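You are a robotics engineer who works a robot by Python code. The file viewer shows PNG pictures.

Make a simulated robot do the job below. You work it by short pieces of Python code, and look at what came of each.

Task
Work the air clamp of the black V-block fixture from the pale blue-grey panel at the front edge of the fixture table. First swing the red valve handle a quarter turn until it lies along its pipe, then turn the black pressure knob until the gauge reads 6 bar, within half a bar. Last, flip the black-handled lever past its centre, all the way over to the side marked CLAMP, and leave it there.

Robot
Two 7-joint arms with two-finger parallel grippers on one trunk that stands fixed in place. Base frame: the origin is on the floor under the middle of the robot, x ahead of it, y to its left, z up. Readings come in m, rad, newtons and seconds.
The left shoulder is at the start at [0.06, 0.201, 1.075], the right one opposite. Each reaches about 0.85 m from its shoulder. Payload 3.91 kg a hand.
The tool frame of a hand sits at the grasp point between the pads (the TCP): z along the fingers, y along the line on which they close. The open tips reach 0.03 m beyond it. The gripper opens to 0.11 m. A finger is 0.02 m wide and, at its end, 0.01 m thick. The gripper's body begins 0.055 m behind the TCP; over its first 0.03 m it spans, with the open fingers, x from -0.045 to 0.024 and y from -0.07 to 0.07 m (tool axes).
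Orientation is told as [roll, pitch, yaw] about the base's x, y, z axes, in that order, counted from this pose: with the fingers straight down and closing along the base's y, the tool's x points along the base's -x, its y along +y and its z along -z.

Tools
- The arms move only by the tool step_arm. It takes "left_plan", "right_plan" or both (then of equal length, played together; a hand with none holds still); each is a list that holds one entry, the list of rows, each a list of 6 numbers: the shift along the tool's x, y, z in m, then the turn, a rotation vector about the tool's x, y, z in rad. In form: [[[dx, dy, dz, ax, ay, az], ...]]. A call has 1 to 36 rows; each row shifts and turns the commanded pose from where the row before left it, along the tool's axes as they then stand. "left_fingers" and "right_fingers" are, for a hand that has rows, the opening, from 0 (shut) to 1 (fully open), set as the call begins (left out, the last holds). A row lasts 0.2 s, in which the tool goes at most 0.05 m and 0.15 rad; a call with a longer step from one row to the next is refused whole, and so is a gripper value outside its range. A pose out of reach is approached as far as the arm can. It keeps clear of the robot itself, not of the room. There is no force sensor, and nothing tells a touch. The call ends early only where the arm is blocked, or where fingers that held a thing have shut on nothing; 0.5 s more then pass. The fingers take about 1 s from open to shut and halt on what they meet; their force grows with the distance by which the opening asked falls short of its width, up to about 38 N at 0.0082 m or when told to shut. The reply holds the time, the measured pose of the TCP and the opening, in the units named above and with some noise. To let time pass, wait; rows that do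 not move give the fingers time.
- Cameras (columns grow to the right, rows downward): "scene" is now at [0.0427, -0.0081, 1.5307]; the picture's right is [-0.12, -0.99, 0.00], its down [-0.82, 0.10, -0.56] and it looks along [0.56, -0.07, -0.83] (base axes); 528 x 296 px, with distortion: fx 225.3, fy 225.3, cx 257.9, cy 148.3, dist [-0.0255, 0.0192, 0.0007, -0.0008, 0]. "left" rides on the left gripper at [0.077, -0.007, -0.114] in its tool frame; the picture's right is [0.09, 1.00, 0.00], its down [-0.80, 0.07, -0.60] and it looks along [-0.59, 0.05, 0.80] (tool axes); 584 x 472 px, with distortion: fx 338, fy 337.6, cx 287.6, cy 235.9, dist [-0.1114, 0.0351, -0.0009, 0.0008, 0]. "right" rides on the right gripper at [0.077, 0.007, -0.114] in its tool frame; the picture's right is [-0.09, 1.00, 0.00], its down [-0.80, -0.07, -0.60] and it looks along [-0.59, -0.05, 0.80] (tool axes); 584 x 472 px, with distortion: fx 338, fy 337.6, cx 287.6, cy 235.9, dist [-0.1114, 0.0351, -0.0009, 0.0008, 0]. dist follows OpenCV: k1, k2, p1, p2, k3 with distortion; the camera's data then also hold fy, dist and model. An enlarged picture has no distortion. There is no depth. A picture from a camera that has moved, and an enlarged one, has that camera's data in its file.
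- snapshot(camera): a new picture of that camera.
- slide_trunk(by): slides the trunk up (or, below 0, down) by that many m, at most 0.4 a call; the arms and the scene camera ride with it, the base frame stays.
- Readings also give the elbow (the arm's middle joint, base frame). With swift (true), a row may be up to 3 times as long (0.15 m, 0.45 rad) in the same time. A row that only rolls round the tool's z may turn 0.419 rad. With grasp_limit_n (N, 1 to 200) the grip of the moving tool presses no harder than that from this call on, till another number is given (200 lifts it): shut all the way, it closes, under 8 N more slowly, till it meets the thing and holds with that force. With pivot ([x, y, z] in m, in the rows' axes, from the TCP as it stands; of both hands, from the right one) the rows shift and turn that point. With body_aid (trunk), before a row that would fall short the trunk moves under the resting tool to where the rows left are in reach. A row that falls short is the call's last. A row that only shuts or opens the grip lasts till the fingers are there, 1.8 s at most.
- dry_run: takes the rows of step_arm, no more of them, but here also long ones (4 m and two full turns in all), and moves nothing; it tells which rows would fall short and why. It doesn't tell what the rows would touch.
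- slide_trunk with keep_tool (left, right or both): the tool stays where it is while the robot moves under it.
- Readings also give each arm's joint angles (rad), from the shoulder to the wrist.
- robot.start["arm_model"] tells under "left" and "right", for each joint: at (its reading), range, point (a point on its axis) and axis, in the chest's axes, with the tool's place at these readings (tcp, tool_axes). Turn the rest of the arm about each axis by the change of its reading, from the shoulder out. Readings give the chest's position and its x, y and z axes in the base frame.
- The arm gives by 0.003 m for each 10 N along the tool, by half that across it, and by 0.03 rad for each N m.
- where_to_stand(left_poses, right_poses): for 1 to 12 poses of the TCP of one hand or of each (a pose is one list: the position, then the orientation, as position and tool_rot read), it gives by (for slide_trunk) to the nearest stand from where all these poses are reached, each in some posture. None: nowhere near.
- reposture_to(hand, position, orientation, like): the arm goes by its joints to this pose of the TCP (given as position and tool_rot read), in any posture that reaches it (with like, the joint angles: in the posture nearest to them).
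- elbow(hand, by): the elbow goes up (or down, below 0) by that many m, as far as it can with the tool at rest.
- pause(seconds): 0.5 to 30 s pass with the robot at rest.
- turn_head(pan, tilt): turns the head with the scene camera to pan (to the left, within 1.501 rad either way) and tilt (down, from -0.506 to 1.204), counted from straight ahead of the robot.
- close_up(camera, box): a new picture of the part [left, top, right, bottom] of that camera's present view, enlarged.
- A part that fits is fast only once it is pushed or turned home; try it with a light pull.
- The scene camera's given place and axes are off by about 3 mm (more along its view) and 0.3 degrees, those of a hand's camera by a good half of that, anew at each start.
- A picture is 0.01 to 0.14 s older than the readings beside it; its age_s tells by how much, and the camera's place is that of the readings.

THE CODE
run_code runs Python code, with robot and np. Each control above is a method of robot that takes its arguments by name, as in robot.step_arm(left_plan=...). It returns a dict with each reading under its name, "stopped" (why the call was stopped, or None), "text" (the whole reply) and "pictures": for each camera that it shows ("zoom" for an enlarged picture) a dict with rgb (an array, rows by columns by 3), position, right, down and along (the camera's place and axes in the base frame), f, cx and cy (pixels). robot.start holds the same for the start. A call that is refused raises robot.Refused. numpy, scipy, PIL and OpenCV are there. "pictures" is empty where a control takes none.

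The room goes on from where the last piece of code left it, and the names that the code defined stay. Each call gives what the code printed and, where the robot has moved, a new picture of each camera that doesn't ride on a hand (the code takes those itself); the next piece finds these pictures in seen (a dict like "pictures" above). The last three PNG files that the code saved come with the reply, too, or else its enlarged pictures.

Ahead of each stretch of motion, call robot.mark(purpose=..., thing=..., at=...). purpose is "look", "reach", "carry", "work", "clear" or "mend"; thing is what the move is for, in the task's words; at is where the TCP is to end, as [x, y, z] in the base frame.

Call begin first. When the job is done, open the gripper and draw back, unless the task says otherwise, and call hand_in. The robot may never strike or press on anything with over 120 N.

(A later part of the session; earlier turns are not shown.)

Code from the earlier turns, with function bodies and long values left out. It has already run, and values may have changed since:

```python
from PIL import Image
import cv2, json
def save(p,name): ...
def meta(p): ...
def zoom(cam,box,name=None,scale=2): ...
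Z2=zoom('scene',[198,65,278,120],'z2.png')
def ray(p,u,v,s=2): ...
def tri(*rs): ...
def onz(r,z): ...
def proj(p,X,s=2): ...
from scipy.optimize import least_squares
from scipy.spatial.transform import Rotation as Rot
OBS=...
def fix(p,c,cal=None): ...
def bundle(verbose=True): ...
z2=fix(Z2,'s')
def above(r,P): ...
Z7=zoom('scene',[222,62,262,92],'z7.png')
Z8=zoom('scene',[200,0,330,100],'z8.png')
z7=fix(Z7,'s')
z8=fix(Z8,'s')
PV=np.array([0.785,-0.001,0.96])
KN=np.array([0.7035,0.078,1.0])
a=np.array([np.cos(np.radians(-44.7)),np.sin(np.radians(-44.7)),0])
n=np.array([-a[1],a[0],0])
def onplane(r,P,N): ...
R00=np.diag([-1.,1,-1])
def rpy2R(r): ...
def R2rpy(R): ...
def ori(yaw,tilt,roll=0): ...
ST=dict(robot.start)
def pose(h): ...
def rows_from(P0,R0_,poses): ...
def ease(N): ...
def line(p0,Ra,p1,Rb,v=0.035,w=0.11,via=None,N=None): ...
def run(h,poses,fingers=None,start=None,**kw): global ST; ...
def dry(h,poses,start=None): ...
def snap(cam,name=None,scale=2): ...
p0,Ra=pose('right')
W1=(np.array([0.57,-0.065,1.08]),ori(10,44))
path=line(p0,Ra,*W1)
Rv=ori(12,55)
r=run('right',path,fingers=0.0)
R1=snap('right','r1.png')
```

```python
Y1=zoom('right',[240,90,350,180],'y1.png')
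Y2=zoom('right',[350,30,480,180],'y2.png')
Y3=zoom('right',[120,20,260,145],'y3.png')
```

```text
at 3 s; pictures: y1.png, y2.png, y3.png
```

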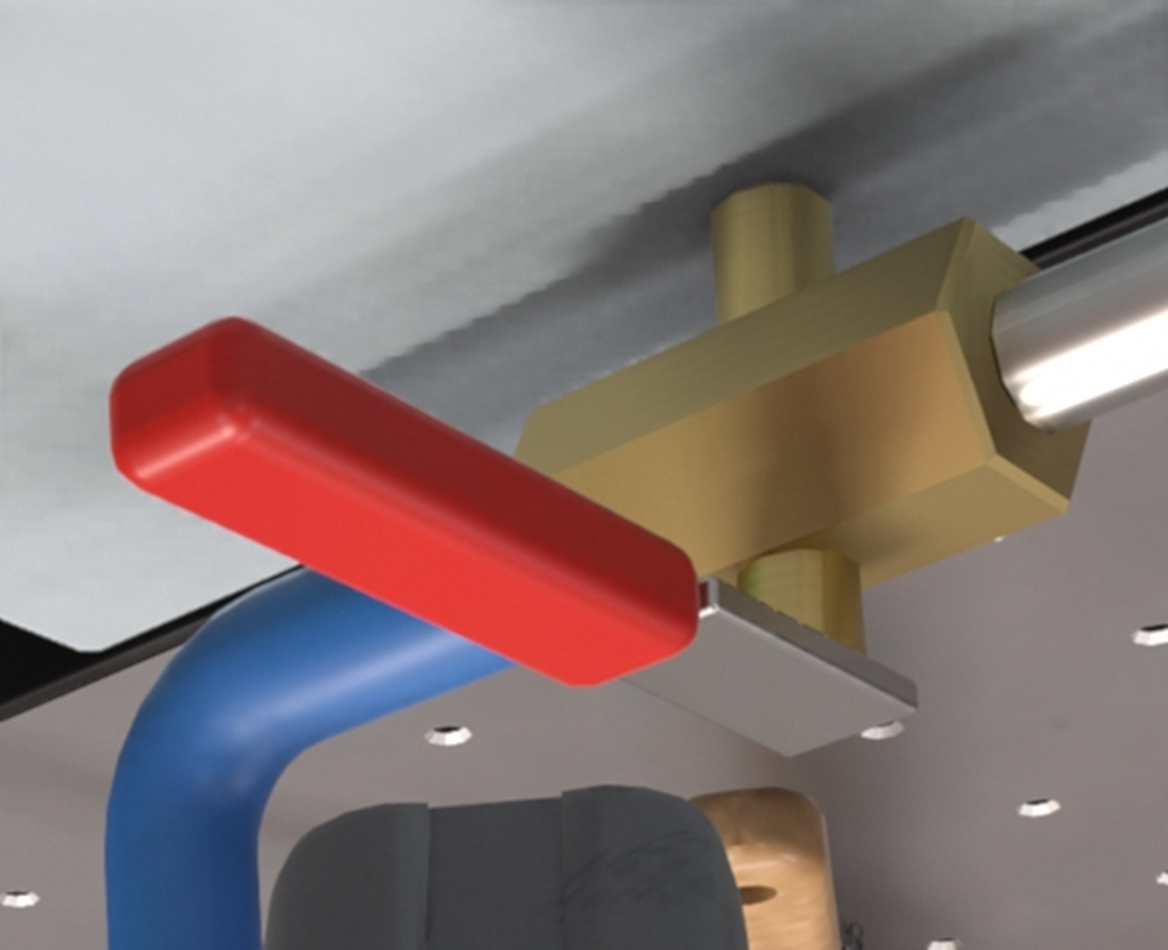

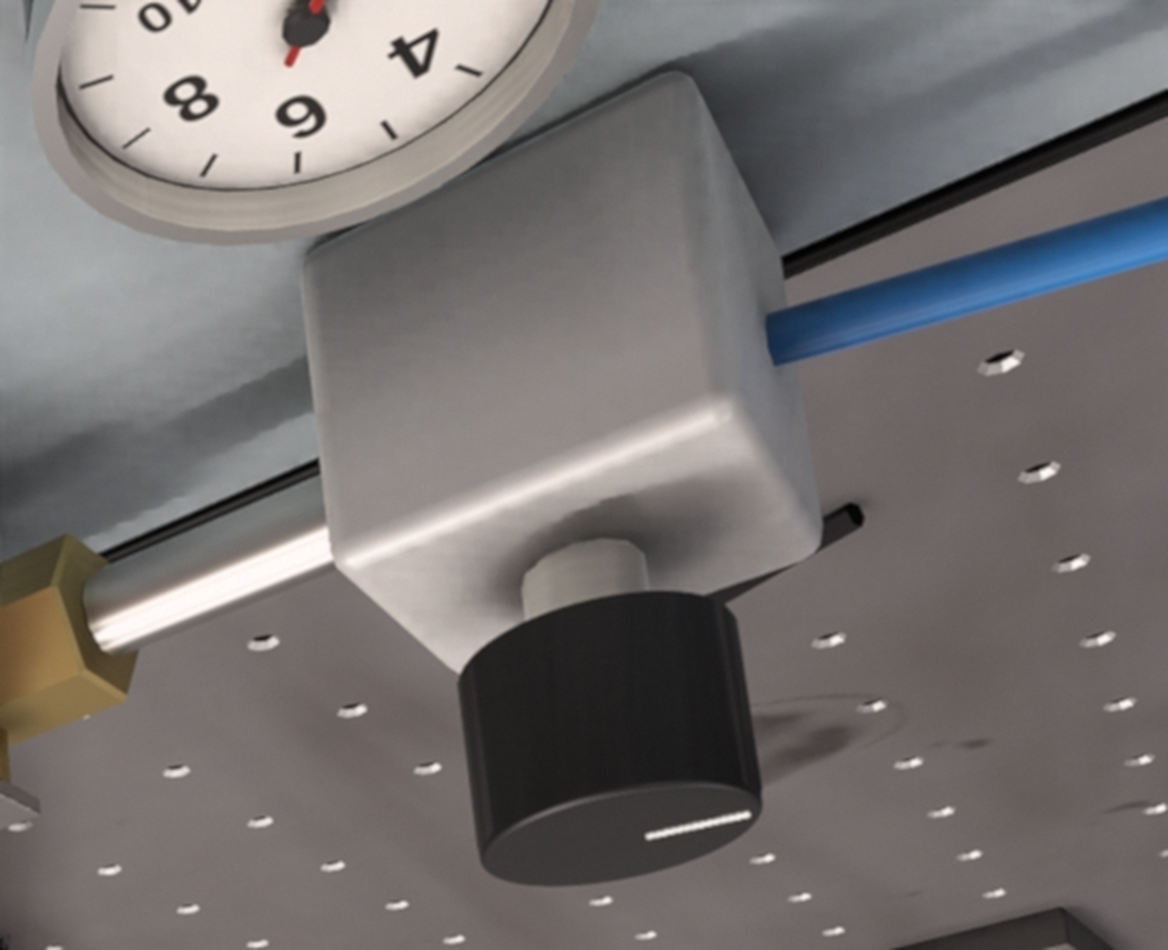

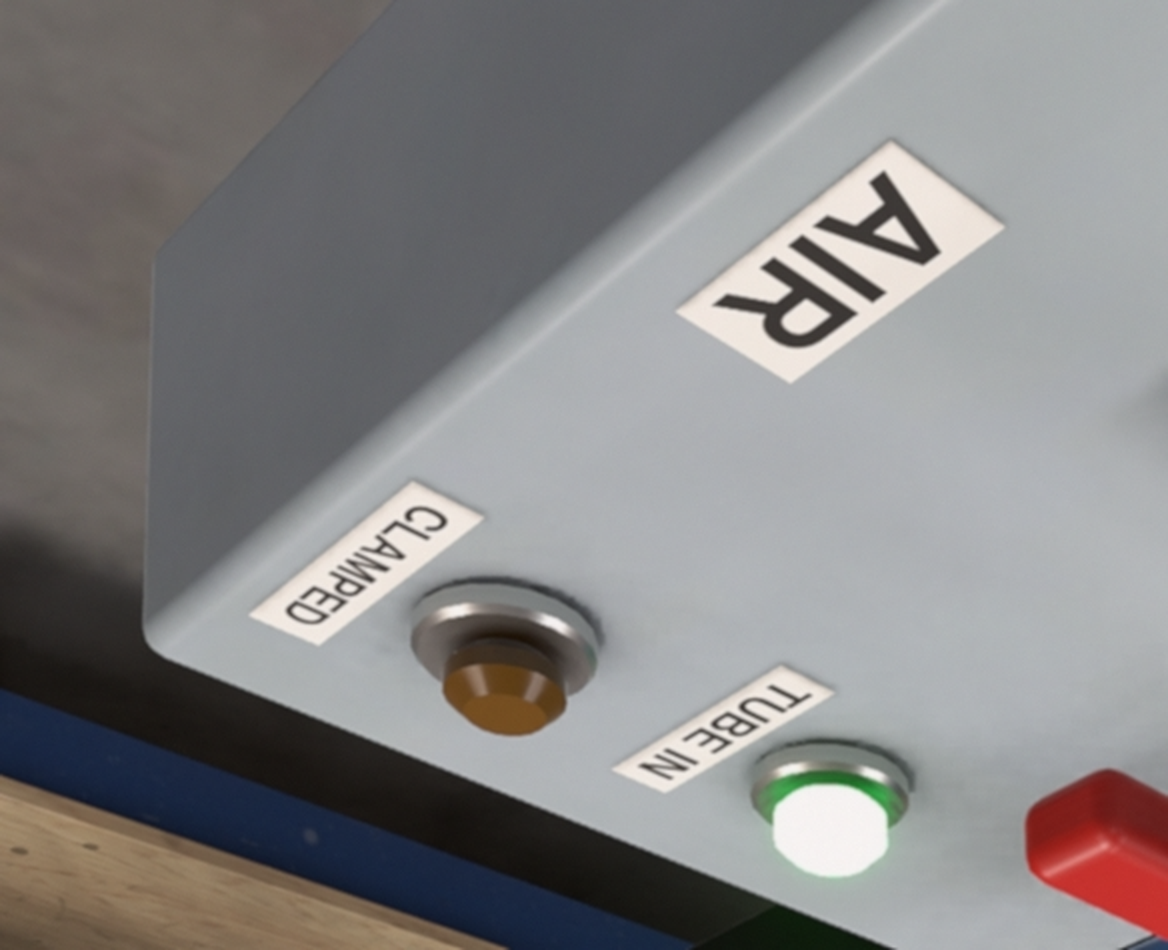

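```python
OBS['gauge'].append(('r',Y2,305,26))
OBS.update({
'v1':[('s',Z7,305,252),('r',Y1,917,708)],
'v2':[('s',Z7,362,209),('r',Y1,790,757)],
'v3':[('s',Z7,450,328),('r',Y1,714,611)],
'hex1':[('s',Z7,247,372),('r',Y1,1068,505)],
'hex2':[('s',Z7,303,402),('r',Y1,995,458)],
'k1':[('s',Z2,237,184),('r',Y2,646,836)],
'k2':[('s',Z2,201,201),('r',Y2,750,815)],
'kc':[('s',Z2,246,179),('r',Y2,621,836)],
'kb':[('s',Z2,268,360),('r',Y2,722,405)],
'p_a1':[('s',Z2,783,340),('r',Y3,791,383)],
'p_a2':[('s',Z2,821,361),('r',Y3,677,312)],
'p_d1':[('s',Z2,890,281),('r',Y3,485,518)],
'p_d2':[('s',Z2,912,293),('r',Y3,413,480)],
'p_d3':[('s',Z2,982,228),('r',Y3,248,616)],
'p_d4':[('s',Z2,960,216),('r',Y3,319,646)],
'p_t1':[('s',Z7,875,445),('r',Y3,835,692)],
'p_t2':[('s',Z7,915,466),('r',Y3,783,665)],
})
zp,PT=bundle()
y1=fix(Y1,'r'); z7=fix(Z7,'s'); y2=fix(Y2,'r'); z2=fix(Z2,'s')
print('handle dir',np.degrees(np.arctan2(*(PT['v3']-PT['v1'])[1::-1])), 'panel dir',np.degrees(np.arctan2(*(PT['p_a2']-PT['p_c2'])[1::-1])))
PV=(PT['v1']+PT['v2'])/2-0.01*n; print('PV',PV)
print('post base front',onz(ray(y1,772,183),zp))
for uv in [(236,425),(120,472),(583,688),(696,640)]:
    for z in (PV[2]+0.003,PV[2]+0.005):
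        X=onz(ray(y1,*uv),z); print(uv,X,round((X-PV)@a,4),round((X-PV)@n,4))
for uv in [(236,425),(233,315),(696,640),(694,556)]:
    X=onplane(ray(y1,*uv),PV-0.009*a,a); print('side',X,(X-PV)@n)
for uv in [(183,900),(260,900),(400,640),(1100,335)]:
    X=onplane(ray(y1,*uv),PV,n); print('pipe',X,(X-PV)@a)
print('knob rel',(PT['kc']-PV)@a,(PT['kc']-PV)@n)
```

```text
cost 9.813149523102215 zp 0.9006937587440322 {'s': array([ 0.0014,  0.0019, -0.0021, -0.0021, -0.0003, -0.003 ]), 'l': array([-0.0004,  0.0007,  0.0012, -0.0009, -0.0007, -0.0005]), 'r': array([ 0.0007,  0.0001,  0.0008,  0.0004, -0.001 ,  0.0022])}
hub [0.557  0.1848 0.9581] [[-1.6, -0.4], [-0.5, -0.4], [-0.6, -0.0]]
rod [0.5485 0.1832 0.9578] [[-0.5, -0.7], [-0.1, 0.4], [-0.3, -0.8]]
tip [0.4547 0.1666 0.9773] [[3.1, 1.1], [0.7, 1.1], [1.2, -0.1]]
gauge [0.6432 0.014  0.918 ] [[-0.5, 0.7], [-0.4, 0.0], [0.1, 0.2]]
p_c1 [0.5846 0.0063 0.9007] [[-0.2, -0.6], [-0.1, -0.2]]
p_c2 [ 0.5747 -0.0035  0.9007] [[1.4, -1.0], [0.4, -0.2]]
p_c3 [ 0.634  -0.0432  0.9007] [[-2.5, -0.8], [-1.1, -0.5]]
p_c4 [ 0.6241 -0.0528  0.9007] [[0.4, -0.5], [0.2, -0.2]]
p_spot [0.5112 0.1149 0.9007] [[0.6, 0.3], [0.4, 0.2]]
b1 [0.5577 0.2317 0.938 ] [[-1.1, -0.8], [0.1, -3.2], [-0.4, 2.1]]
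b2 [0.5616 0.142  0.9381] [[-0.1, 0.4], [-0.1, 0.3]]
b3 [0.6036 0.1849 0.9383] [[-0.7, 2.5], [-0.9, 2.0]]
v1 [0.7883 0.0101 0.9591] [[0.4, -0.4], [0.2, -0.2]]
v2 [ 0.7992 -0.0021  0.9601] [[0.3, -0.3], [0.2, -0.1]]
v3 [ 0.7594 -0.0174  0.9608] [[0.7, -0.7], [0.4, -0.3]]
hex1 [0.7726 0.0243 0.9431] [[0.2, -0.2], [0.1, -0.1]]
hex2 [0.7618 0.0135 0.9433] [[-0.3, 0.4], [-0.2, 0.2]]
k1 [0.7029 0.0808 1.0002] [[0.8, -1.6], [0.5, -0.6]]
k2 [0.6953 0.0927 1.0003] [[0.4, -1.0], [0.2, -0.4]]
kc [0.7055 0.0782 0.9992] [[-0.1, 0.1], [-0.0, 0.1]]
kb [0.6679 0.0788 0.9524] [[-0.5, 2.0], [-0.3, 0.7]]
p_a1 [ 0.7129 -0.1054  0.9007] [[0.2, 1.1], [0.0, 0.4]]
p_a2 [ 0.7003 -0.118   0.9007] [[0.0, 0.9], [-0.0, 0.3]]
p_d1 [ 0.7418 -0.1505  0.9007] [[0.4, -1.6], [0.2, -0.7]]
p_d2 [ 0.7337 -0.1581  0.9007] [[1.3, -0.8], [0.5, -0.4]]
p_d3 [ 0.7663 -0.1902  0.9007] [[-0.5, 0.8], [-0.2, 0.4]]
p_d4 [ 0.7741 -0.1824  0.9007] [[-1.5, 1.0], [-0.6, 0.6]]
p_t1 [ 0.7861 -0.1061  0.9007] [[0.2, -0.1], [0.2, -0.1]]
p_t2 [ 0.7784 -0.1136  0.9007] [[-0.6, 0.0], [-0.5, 0.0]]
handle dir -136.3258161657096 panel dir -42.37642847571974
PV [ 0.7867 -0.0031  0.9596]
post base front [ 0.7813 -0.0031  0.9007]
(236, 425) [ 0.7169 -0.0668  0.9626] -0.0048 -0.0944
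(236, 425) [ 0.7131 -0.067   0.9646] -0.0074 -0.0972
(120, 472) [ 0.7254 -0.0768  0.9626] 0.0083 -0.0955
(120, 472) [ 0.7215 -0.0769  0.9646] 0.0056 -0.0983
(583, 688) [ 0.7737 -0.0291  0.9626] 0.0091 -0.0276
(583, 688) [ 0.7691 -0.0298  0.9646] 0.0063 -0.0313
(696, 640) [ 0.7622 -0.019   0.9626] -0.0062 -0.0286
(696, 640) [ 0.7577 -0.0198  0.9646] -0.0088 -0.0323
side [ 0.7107 -0.0671  0.9659] -0.09899053059896808
side [ 0.7109 -0.0669  0.9557] -0.09868634884463164
side [ 0.7574 -0.0199  0.9648] -0.032571684871683784
side [ 0.7579 -0.0194  0.9556] -0.03185128690908513
pipe [ 0.8535 -0.0692  0.9558] 0.09402407683612403
pipe [ 0.8442 -0.06    0.9593] 0.08095816619983807
pipe [ 0.8266 -0.0426  0.9334] 0.05620187581998491
pipe [0.7585 0.0248 0.9314] -0.03970663062098918
knob rel -0.11489107131785214 0.0007116475453522962
at 3 s; pictures: none, as the robot has not moved
```

```python
KN=PT['kc'].copy()
# fit knob circles (top and bottom rims) to outline points in two views
def circ_res(p,c,r,pts):
    return [np.linalg.norm((onz(ray(p,*uv),c[2])-c)[:2])-r for uv in pts]
def f(x):
    cx,cy,zt,zb,r=x
    return np.r_[circ_res(y2,np.array([cx,cy,zt]),r,[(481,860),(761,803),(560,885),(680,861),(600,795),(690,782)]),
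                 circ_res(z2,np.array([cx,cy,zt]),r,[(186,184),(305,174),(246,141),(246,218)]),
                 circ_res(y2,np.array([cx,cy,zb]),r,[(525,622),(600,596),(660,591),(715,598),(480,652)]),
                 circ_res(z2,np.array([cx,cy,zb]),r,[(258,288),(220,278),(300,274)])]
s=least_squares(f,[*KN,0.97,0.019],x_scale=0.001); print(s.x,s.fun*1000)
K2=s.x
print('block top corners',[onz(ray(y2,*uv),0.953) for uv in [(340,565),(724,403),(820,548)]])
# overlay both possible end places of the handle
def draw(p,name,segs,s=2):
    im=cv2.resize(np.asarray(p['rgb']).astype(np.uint8),None,fx=s,fy=s,interpolation=cv2.INTER_CUBIC)
    for pts,col in segs:
        q=np.array([proj(p,X,s) for X in pts]); cv2.polylines(im,[np.round(q).astype(np.int32)],False,col,1,cv2.LINE_AA)
    Image.fromarray(im).save(name)
def u2(d): return np.array([np.cos(np.radians(d)),np.sin(np.radians(d)),0])
def hbox(ang,col):
    e=u2(ang);t=u2(ang+90);out=[]
    for z in (0.955,0.965):
        P=np.r_[PV[:2],z]; out.append(([P+e*r_+t*w_ for r_,w_ in [(.03,.009),(.1,.009),(.1,-.009),(.03,-.009),(.03,.009)]],col))
    return out
draw(y1,'o1.png',hbox(-134.7,(0,255,0))+hbox(-44.7,(255,255,0)))
draw(y2,'o2.png',hbox(135.3,(0,255,0)))
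draw(z2,'o3.png',hbox(135.3,(0,255,0))+hbox(-44.7,(255,255,0))+hbox(-134.7,(0,255,255)))
```

```text
[0.7057 0.0781 0.9992 0.9696 0.0196] [ 0.373  -0.0224  0.4452 -0.6733 -0.3384  0.0976  0.3615 -0.1256 -0.0522
  0.0124 -0.1499  0.3153 -0.2665  0.1261 -0.3882  0.4208 -0.2445  0.1092]
block top corners [array([0.7084, 0.0399, 0.953 ]), array([0.6664, 0.0782, 0.953 ]), array([0.7031, 0.1163, 0.953 ])]
at 3 s; pictures: o1.png, o2.png, o3.png
```

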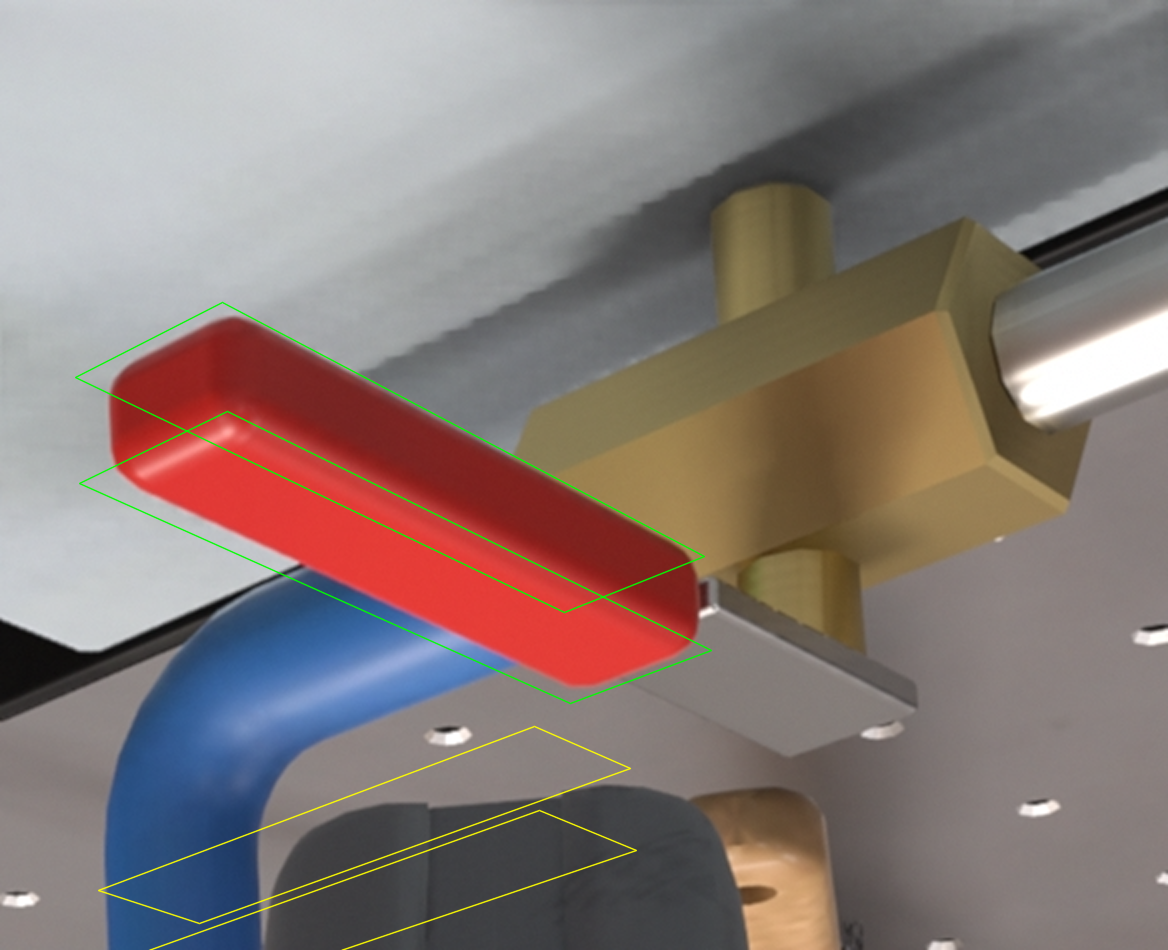

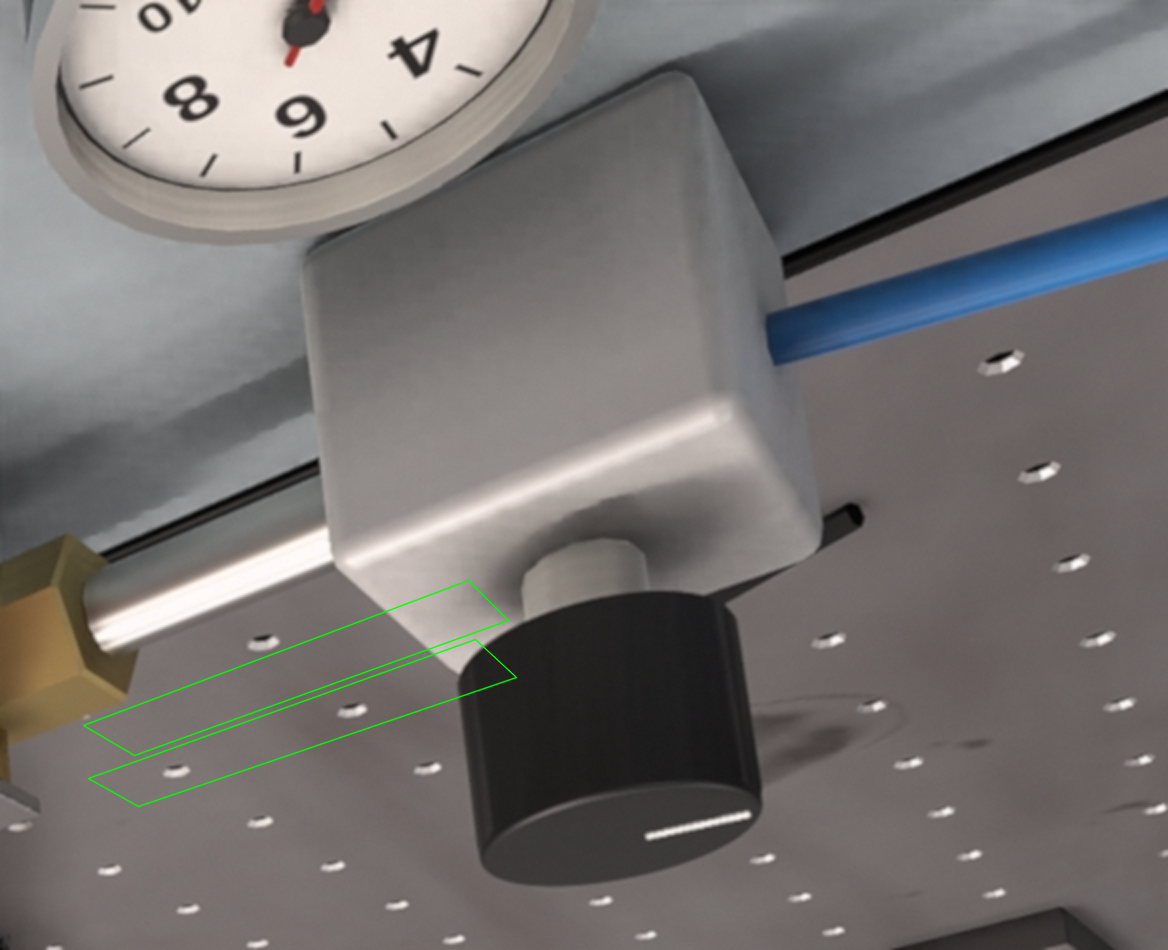

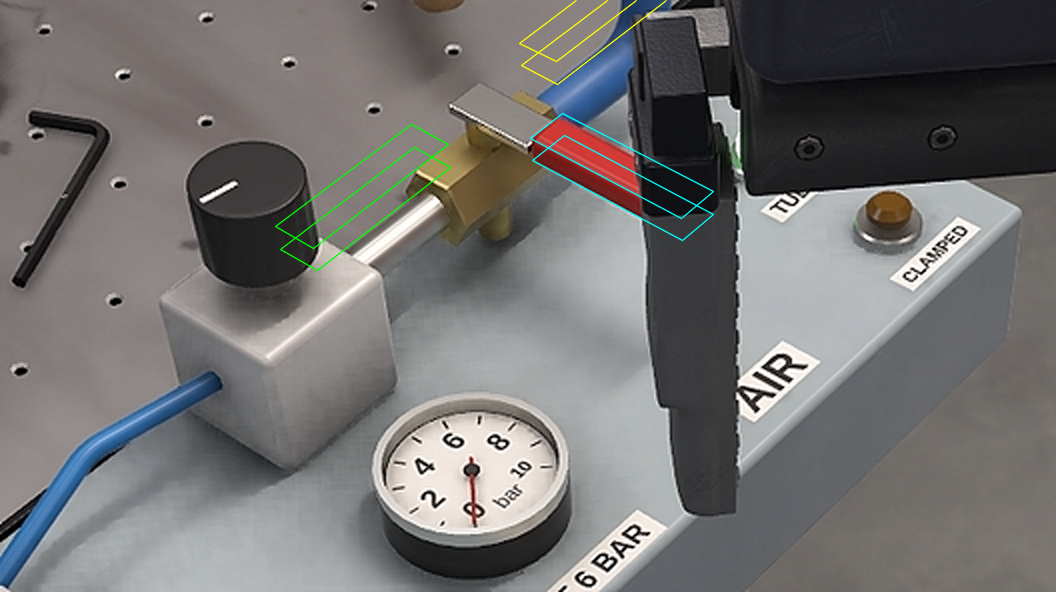

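```python
p0,Ra=pose('right'); r1=fix(R1,'r')
for p,uv in [(y1,(380,803)),(y1,(640,787)),(y1,(285,865)),(y1,(722,840)),(y1,(267,945)),(y1,(745,945)),(r1,(524,395)),(r1,(625,390)),(r1,(503,403)),(r1,(643,393)),(r1,(482,535)),(r1,(665,530))]:
    X=onplane(ray(p,*uv),p0+0.01*Ra[:,0],Ra[:,0]); print(uv,Ra.T@(X-p0))
Rv=ori(45.3,50)
def vpose(phi,gap=0.0,r=0.07):
    c,s=np.cos(np.radians(phi)),np.sin(np.radians(phi))
    K=PV+r*(-n*c-a*s)+(0.009+gap)*(a*c-n*s)
    tip=K+0.010*a-0.0064*n; tip[2]=0.955
    return tip-0.03*Rv[:,2],Rv
pre=vpose(0,0.007); print(pre[0])
path=line(p0,Ra,*pre,via=[0.69,-0.13,1.02],v=0.03,w=0.09)
for q,Q in path:
    t=q+0.03*Q[:,2]; print(np.round([(t-PV)@a,(t-PV)@n,t[2]],3))
dry('right',path+[vpose(x) for x in range(0,91,10)])
```

```text
(380, 803) [ 0.01   -0.0046  0.031 ]
(640, 787) [0.01   0.007  0.0304]
(285, 865) [ 0.01   -0.0087  0.0255]
(722, 840) [0.01   0.0104 0.0243]
(267, 945) [ 0.01  -0.009  0.018]
(745, 945) [0.01   0.0108 0.0145]
(524, 395) [ 0.01   -0.0091  0.003 ]
(625, 390) [0.01   0.0106 0.0017]
(503, 403) [ 0.01   -0.0131  0.0005]
(643, 393) [0.01   0.0139 0.    ]
(482, 535) [ 0.01   -0.013  -0.0375]
(665, 530) [ 0.01    0.0138 -0.0392]
[ 0.7353 -0.092   0.9743]
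[-0.082 -0.175  1.05 ]
[-0.063 -0.167  1.04 ]
[-0.042 -0.157  1.028]
[-0.021 -0.145  1.016]
[-0.004 -0.132  1.003]
[ 0.009 -0.119  0.99 ]
[ 0.018 -0.106  0.979]
[ 0.024 -0.094  0.969]
[ 0.026 -0.084  0.961]
[ 0.026 -0.076  0.955]
every row is in reach
at 3 s; pictures: scene
```

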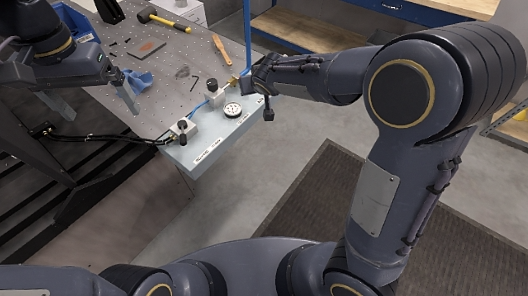

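```python
pre=vpose(0,0.006)
path=line(p0,Ra,*pre,via=[0.70,-0.142,1.02],v=0.03,w=0.09)
robot.mark(purpose='reach',thing='red valve handle',at=[float(x) for x in pre[0]])
r=run('right',path)
R2=snap('right','r2.png')
Y4=zoom('right',[220,100,400,250]); draw(fix(Y4,'r'),'y4.png',hbox(-134.7,(0,255,0)))
Z9=zoom('scene',[205,62,290,120]); draw(fix(Z9,'s'),'z9.png',hbox(-134.7,(0,255,0)))
```

```text
right t 5.5 stopped None pos [ 0.7356 -0.0906  0.9746] err mm [1.  0.7 0.3] rot err deg [ 0.23 -0.12 -0.06] open 0.0 q [0.307, 1.129, 0.716, 1.051, -0.524, 0.527, -0.663] chest [0.0008, 0.0012, 1.0796]
at 6 s; pictures: scene, r2.png, y4.png, z9.png
```

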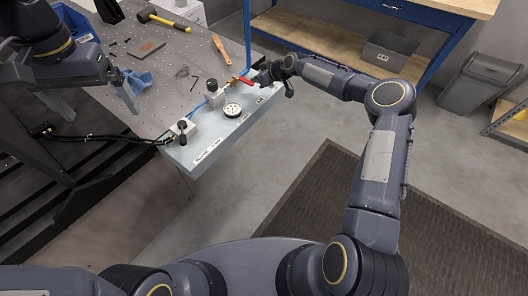

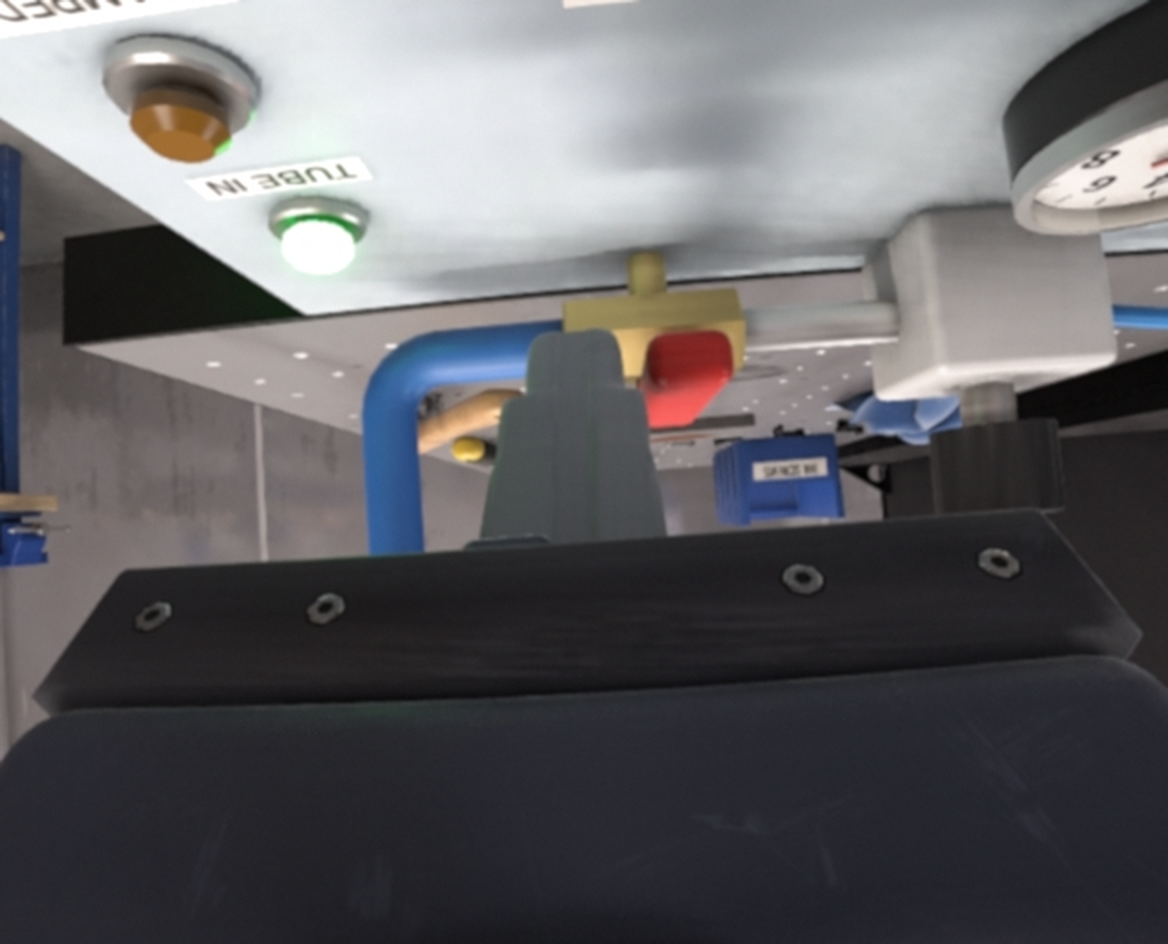

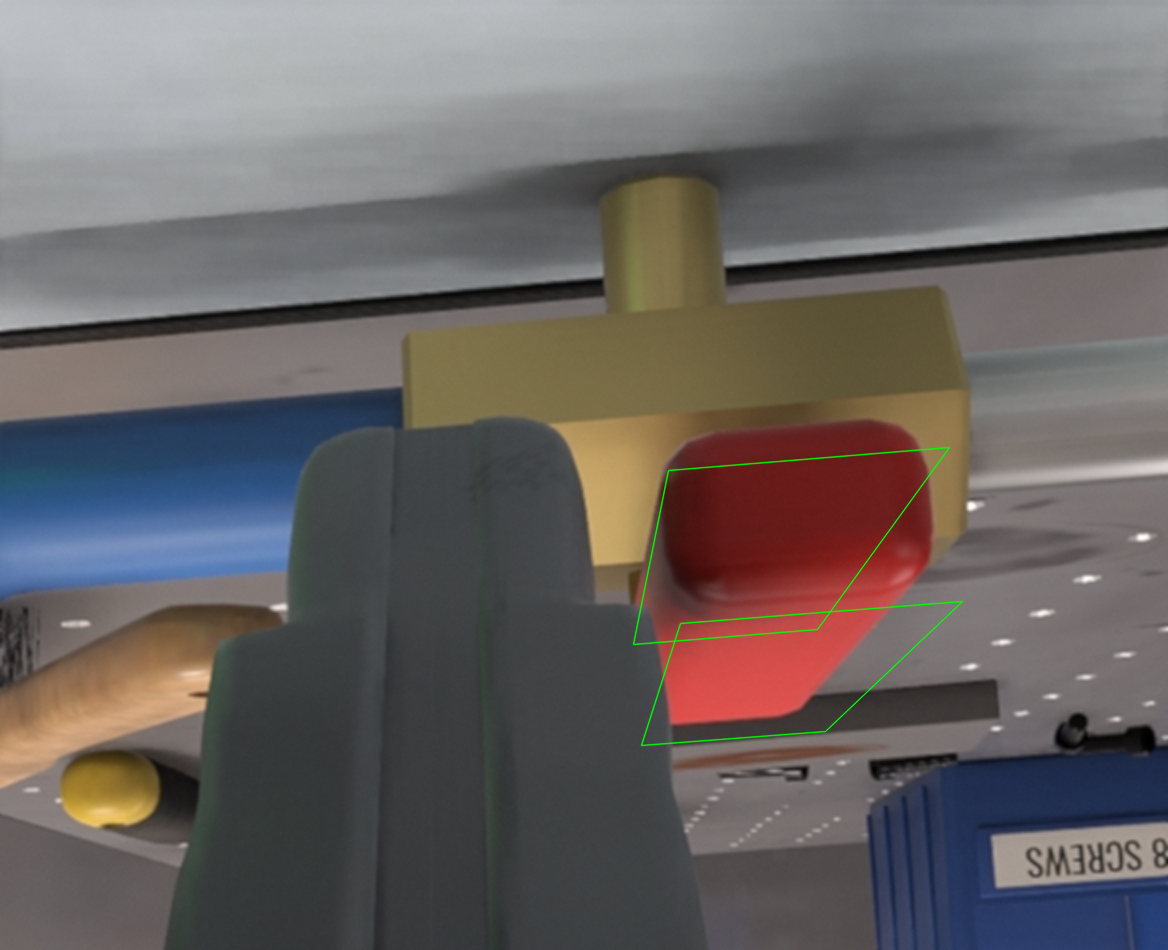

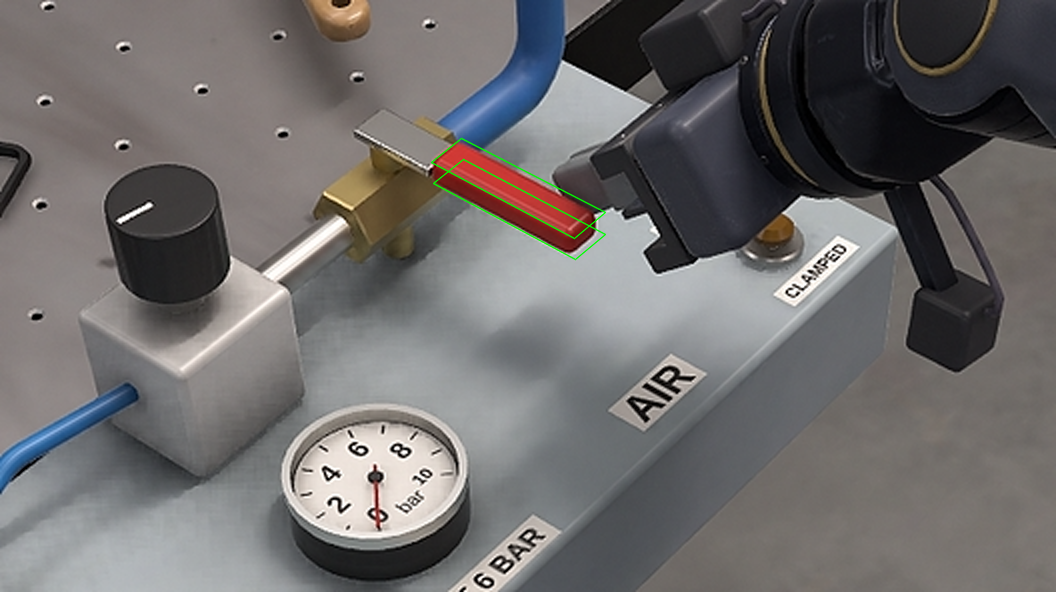

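```python
p0,Ra=pose('right'); pA=p0.copy()
robot.mark(purpose='work',thing='red valve handle',at=[float(x) for x in p0-0.0085*a])
r=run('right',[(p0-d*a,Ra) for d in (0.003,0.0055,0.007,0.0085)])
print((pose('right')[0]-pA)@a)
Y5=zoom('right',[220,100,400,250]); draw(fix(Y5,'r'),'y4.png',hbox(-134.7,(0,255,0)))
Z10=zoom('scene',[205,62,290,120]); draw(fix(Z10,'s'),'z9.png',hbox(-134.7,(0,255,0)))
```

```text
right t 6.6 stopped None pos [ 0.7295 -0.087   0.9749] err mm [-0.1 -2.4  0.3] rot err deg [-0.13 -0.13  0.12] open 0.0 q [0.305, 1.115, 0.707, 1.082, -0.527, 0.508, -0.649] chest [0.0009, 0.0009, 1.0797]
-0.006868097720743068
at 7 s; pictures: scene, y4.png, z9.png
```

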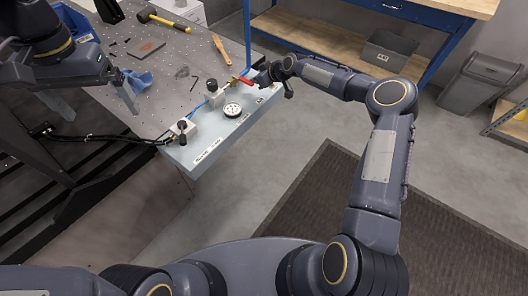

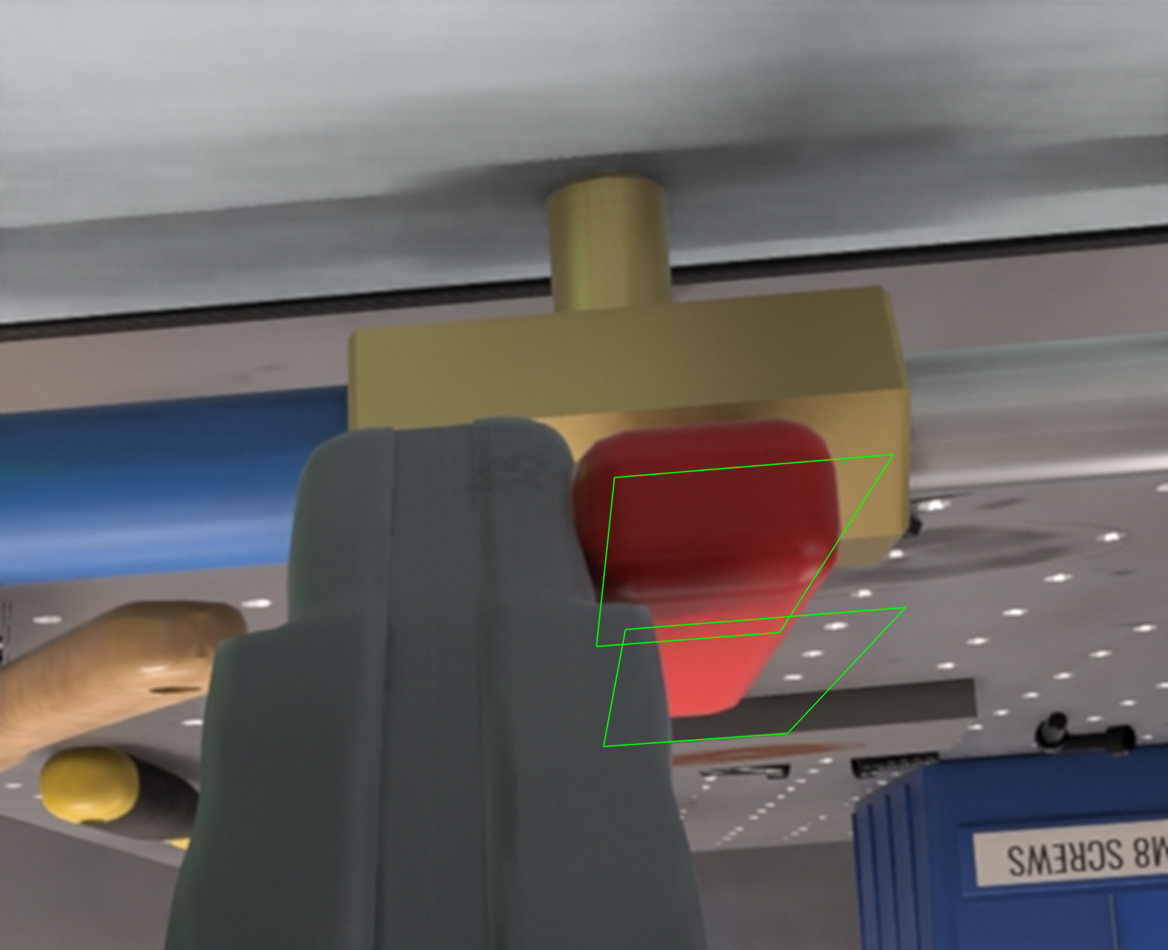

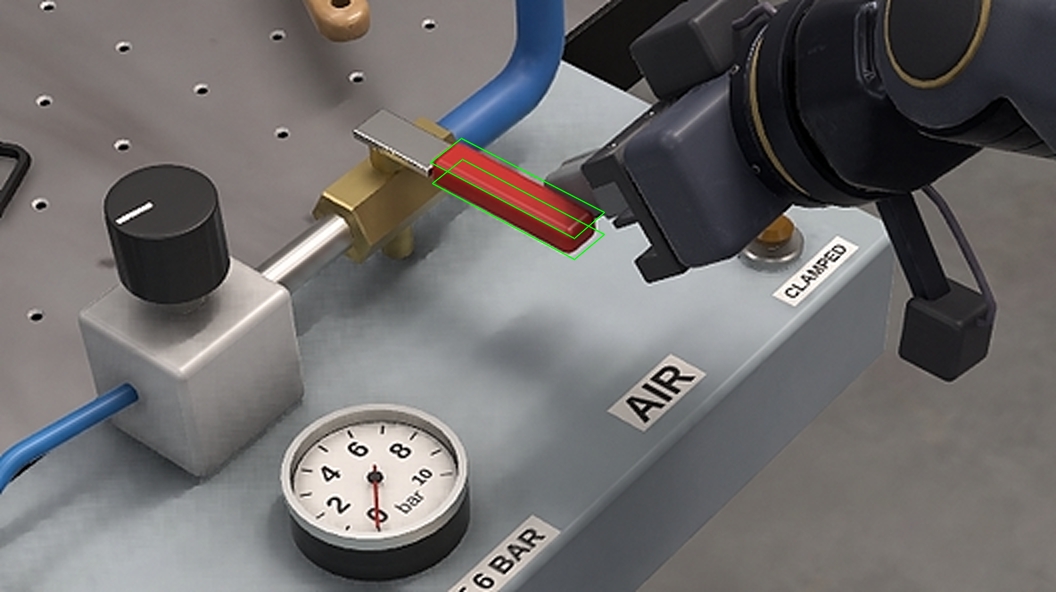

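```python
print(r['text'])
for i in range(4):
    q=robot.snapshot(camera='right'); print({k:q[k] for k in q if k in('time','right_position','right_tool_rot','right_opening')})
def shift(pa,pb,box):
    A=cv2.cvtColor(np.asarray(pa['rgb']).astype(np.uint8),cv2.COLOR_RGB2GRAY).astype(np.float32)
    B=cv2.cvtColor(np.asarray(pb['rgb']).astype(np.uint8),cv2.COLOR_RGB2GRAY).astype(np.float32)
    A=cv2.resize(A,None,fx=8,fy=8,interpolation=cv2.INTER_CUBIC);B=cv2.resize(B,None,fx=8,fy=8,interpolation=cv2.INTER_CUBIC)
    l,t,r_,b=[4*x for x in box]; m=cv2.matchTemplate(B,A[t:b,l:r_],cv2.TM_CCOEFF_NORMED); _,sc,_,loc=cv2.minMaxLoc(m)
    return (loc[0]-l)/4,(loc[1]-t)/4,round(sc,3)
print('px/mm',2*Z9['f']/880)
for nm,b in [('handle end',(535,220,590,260)),('knob',(100,160,230,300)),('gripper',(640,230,700,280)),('cam',(900,290,1000,375)),('plate',(350,105,440,180))]:
    print(nm,shift(Z9,Z10,b))
for nm,b in [('post',(580,160,740,300)),('handle end',(800,410,945,520)),('far',(1080,520,1160,600)),('hex',(900,270,990,380))]:
    print(nm,shift(Y4,Y5,b))
print(Y4['f'],Y4['position'],Y5['position'])
```

```text
time: 6.6
left_position: [0.3706, 0.2465, 1.2401]
left_tool_rot: [0.001, 0.001, 0.0]
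left_opening: 0.1096
left_joint angles: [-0.239, 0.024, 0.026, 1.477, -0.342, 1.726, 0.225]
left_elbow: [0.0698, 0.3161, 1.3937]
right_position: [0.7295, -0.087, 0.9749]
right_tool_rot: [-0.003, -0.877, 0.794]
right_opening: 0.0
right_joint angles: [0.305, 1.115, 0.707, 1.082, -0.527, 0.508, -0.649]
right_elbow: [0.3478, -0.3389, 1.1816]
right joints allow a turn about the tool's z of: [4.538, -2.618]
trunk travel left (down, up): [-0.519, 0.071]
chest position: [0.0009, 0.0009, 1.0797]
chest axes: [[1.0, -0.0001, -0.0023], [0.0001, 1.0, 0.0001], [0.0023, -0.0001, 1.0]]
head pan, tilt: [-0.12, 0.97]
{}
{}
{}
{}
px/mm 2.5977272727272727
handle end (-0.5, 0.25, 0.994)
knob (-0.25, 0.25, 0.995)
gripper (-9.0, 9.5, 0.992)
cam (-7.5, 9.5, 0.994)
plate (-0.5, 0.25, 0.965)
post (-53.75, -0.5, 0.994)
handle end (-92.5, -0.5, 0.982)
far (-30.5, -0.75, 0.977)
hex (-58.5, 0.5, 0.992)
1040.6 [ 0.635  -0.1831  0.9872] [ 0.6323 -0.1811  0.9868]
at 7 s; pictures: none, as the robot has not moved
```

```python
p0,Ra=pose('right')
robot.mark(purpose='work',thing='red valve handle',at=[float(x) for x in p0-0.003*a])
r=run('right',[(p0-d*a,Ra) for d in (0.0015,0.003)])
print((pose('right')[0]-pA)@a, r['chest axes'])
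Y6=zoom('right',[220,100,400,250]); draw(fix(Y6,'r'),'y4.png',hbox(-134.7,(0,255,0)))
Z11=zoom('scene',[205,62,290,120]); draw(fix(Z11,'s'),'z9.png',hbox(-134.7,(0,255,0)))
for nm,b in [('handle end',(535,220,590,260)),('knob',(100,160,230,300)),('gripper',(640,230,700,280)),('cam',(900,290,1000,375)),('plate',(350,105,440,180))]:
    print(nm,shift(Z10,Z11,b))
for nm,b in [('post',(530,160,690,300)),('handle end',(710,410,850,520)),('far',(1050,520,1130,600)),('hex',(840,270,930,380))]:
    print(nm,shift(Y5,Y6,b))
```

```text
right t 7.4 stopped None pos [ 0.7285 -0.0867  0.9749] err mm [ 1.1 -1.8  0. ] rot err deg [-0.05 -0.21 -0.22] open 0.0 q [0.304, 1.108, 0.7, 1.096, -0.529, 0.492, -0.639] chest [0.0012, 0.0008, 1.0796]
-0.0077899156054592085 [[1.0, -0.0001, -0.0026], [0.0001, 1.0, 0.0003], [0.0026, -0.0003, 1.0]]
handle end (-2.5, 1.75, 0.996)
knob (-0.5, 0.0, 0.994)
gripper (-3.75, 3.5, 0.99)
cam (-3.25, 4.25, 0.992)
plate (-0.75, 0.0, 0.948)
post (-6.5, 0.0, 0.996)
handle end (-0.5, 1.75, 0.999)
far (2.25, 0.0, 0.997)
hex (-7.5, 0.5, 0.995)
at 7 s; pictures: scene, y4.png, z9.png
```

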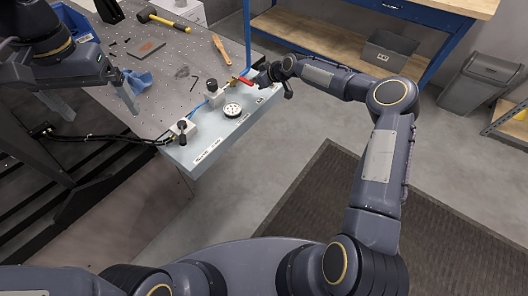

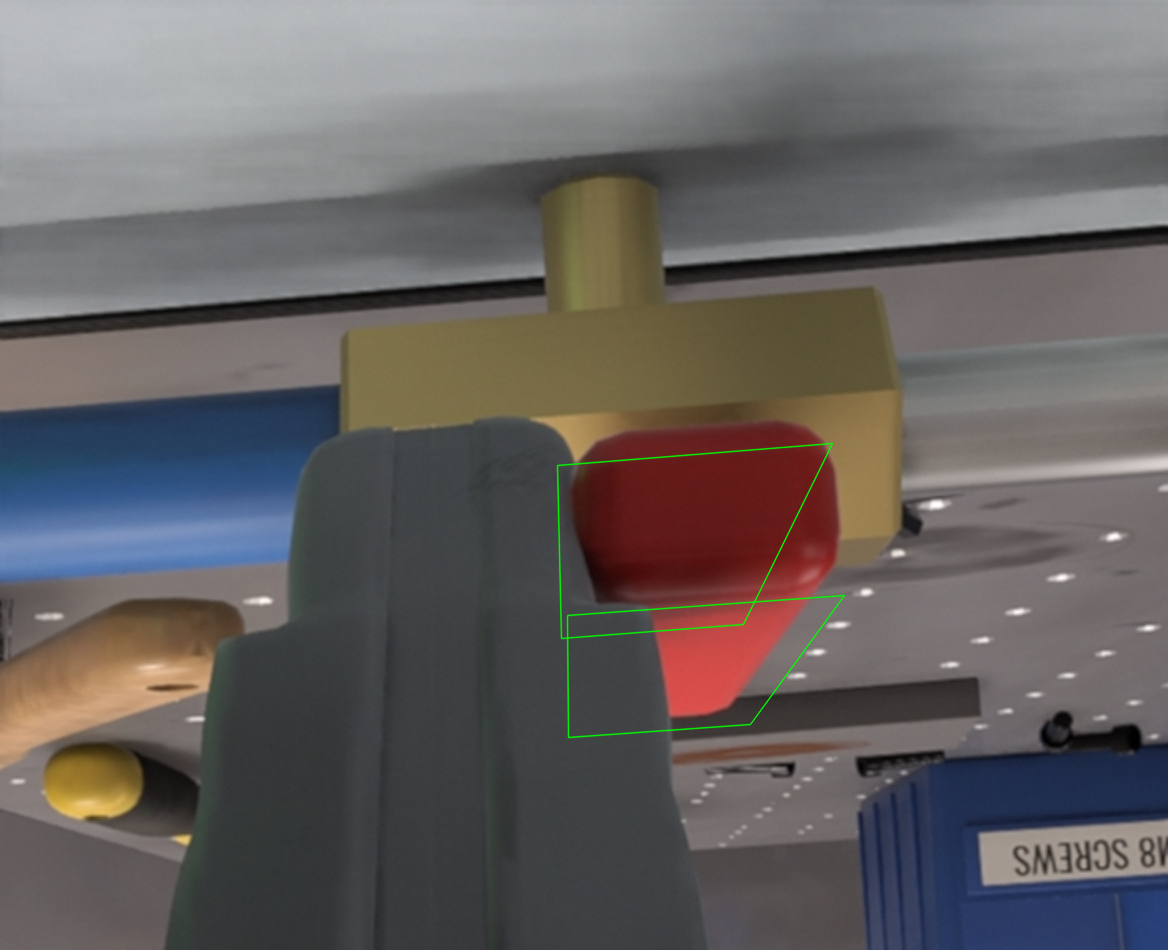

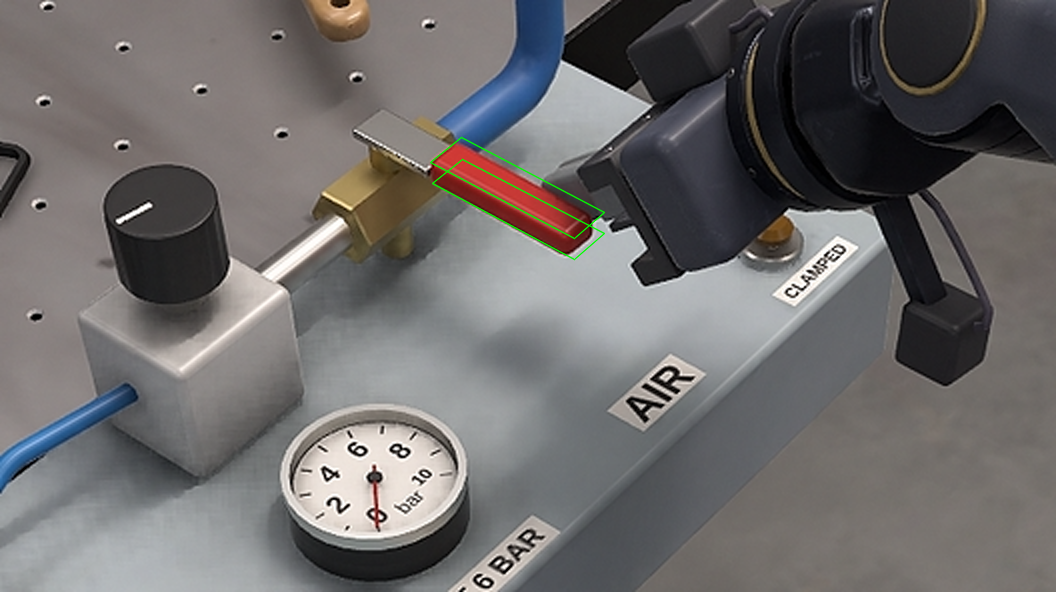

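```python
p0,Ra=pose('right')
robot.mark(purpose='work',thing='red valve handle',at=[float(x) for x in p0-0.003*a])
r=run('right',[(p0-d*a,Ra) for d in (0.0015,0.003)])
print((pose('right')[0]-pA)@a, r['chest axes'])
Y7=zoom('right',[220,100,400,250]); draw(fix(Y7,'r'),'y4.png',hbox(-134.7,(0,255,0)))
Z12=zoom('scene',[205,62,290,120]); draw(fix(Z12,'s'),'z9.png',hbox(-134.7,(0,255,0)))
for nm,b in [('handle end',(535,220,585,260)),('knob',(100,160,230,300)),('gripper',(630,230,700,280)),('cam',(890,290,1000,385)),('plate',(350,105,440,180))]:
    print(nm,shift(Z11,Z12,b))
for nm,b in [('post',(530,160,690,300)),('handle end',(710,410,850,520)),('far',(1050,520,1130,600)),('hex',(840,270,930,380))]:
    print(nm,shift(Y6,Y7,b))
```

```text
right t 8.0 stopped None pos [ 0.7259 -0.0832  0.975 ] err mm [-0.5  1.4  0.1] rot err deg [ 0.09  0.01 -0.14] open 0.0 q [0.302, 1.1, 0.695, 1.114, -0.531, 0.48, -0.627] chest [0.0013, 0.0009, 1.0796]
-0.012099875697365788 [[1.0, 0.0001, -0.0027], [-0.0001, 1.0, 0.0002], [0.0027, -0.0002, 1.0]]
handle end (-6.75, 5.75, 0.991)
knob (0.5, 0.0, 0.993)
gripper (-5.25, 6.25, 0.992)
cam (-5.0, 7.0, 0.993)
plate (-0.75, 0.25, 0.813)
post (-30.0, 2.25, 0.995)
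handle end (10.75, 1.75, 0.989)
far (-13.5, -0.75, 0.984)
hex (-32.25, 2.0, 0.995)
at 8 s; pictures: scene, y4.png, z9.png
```

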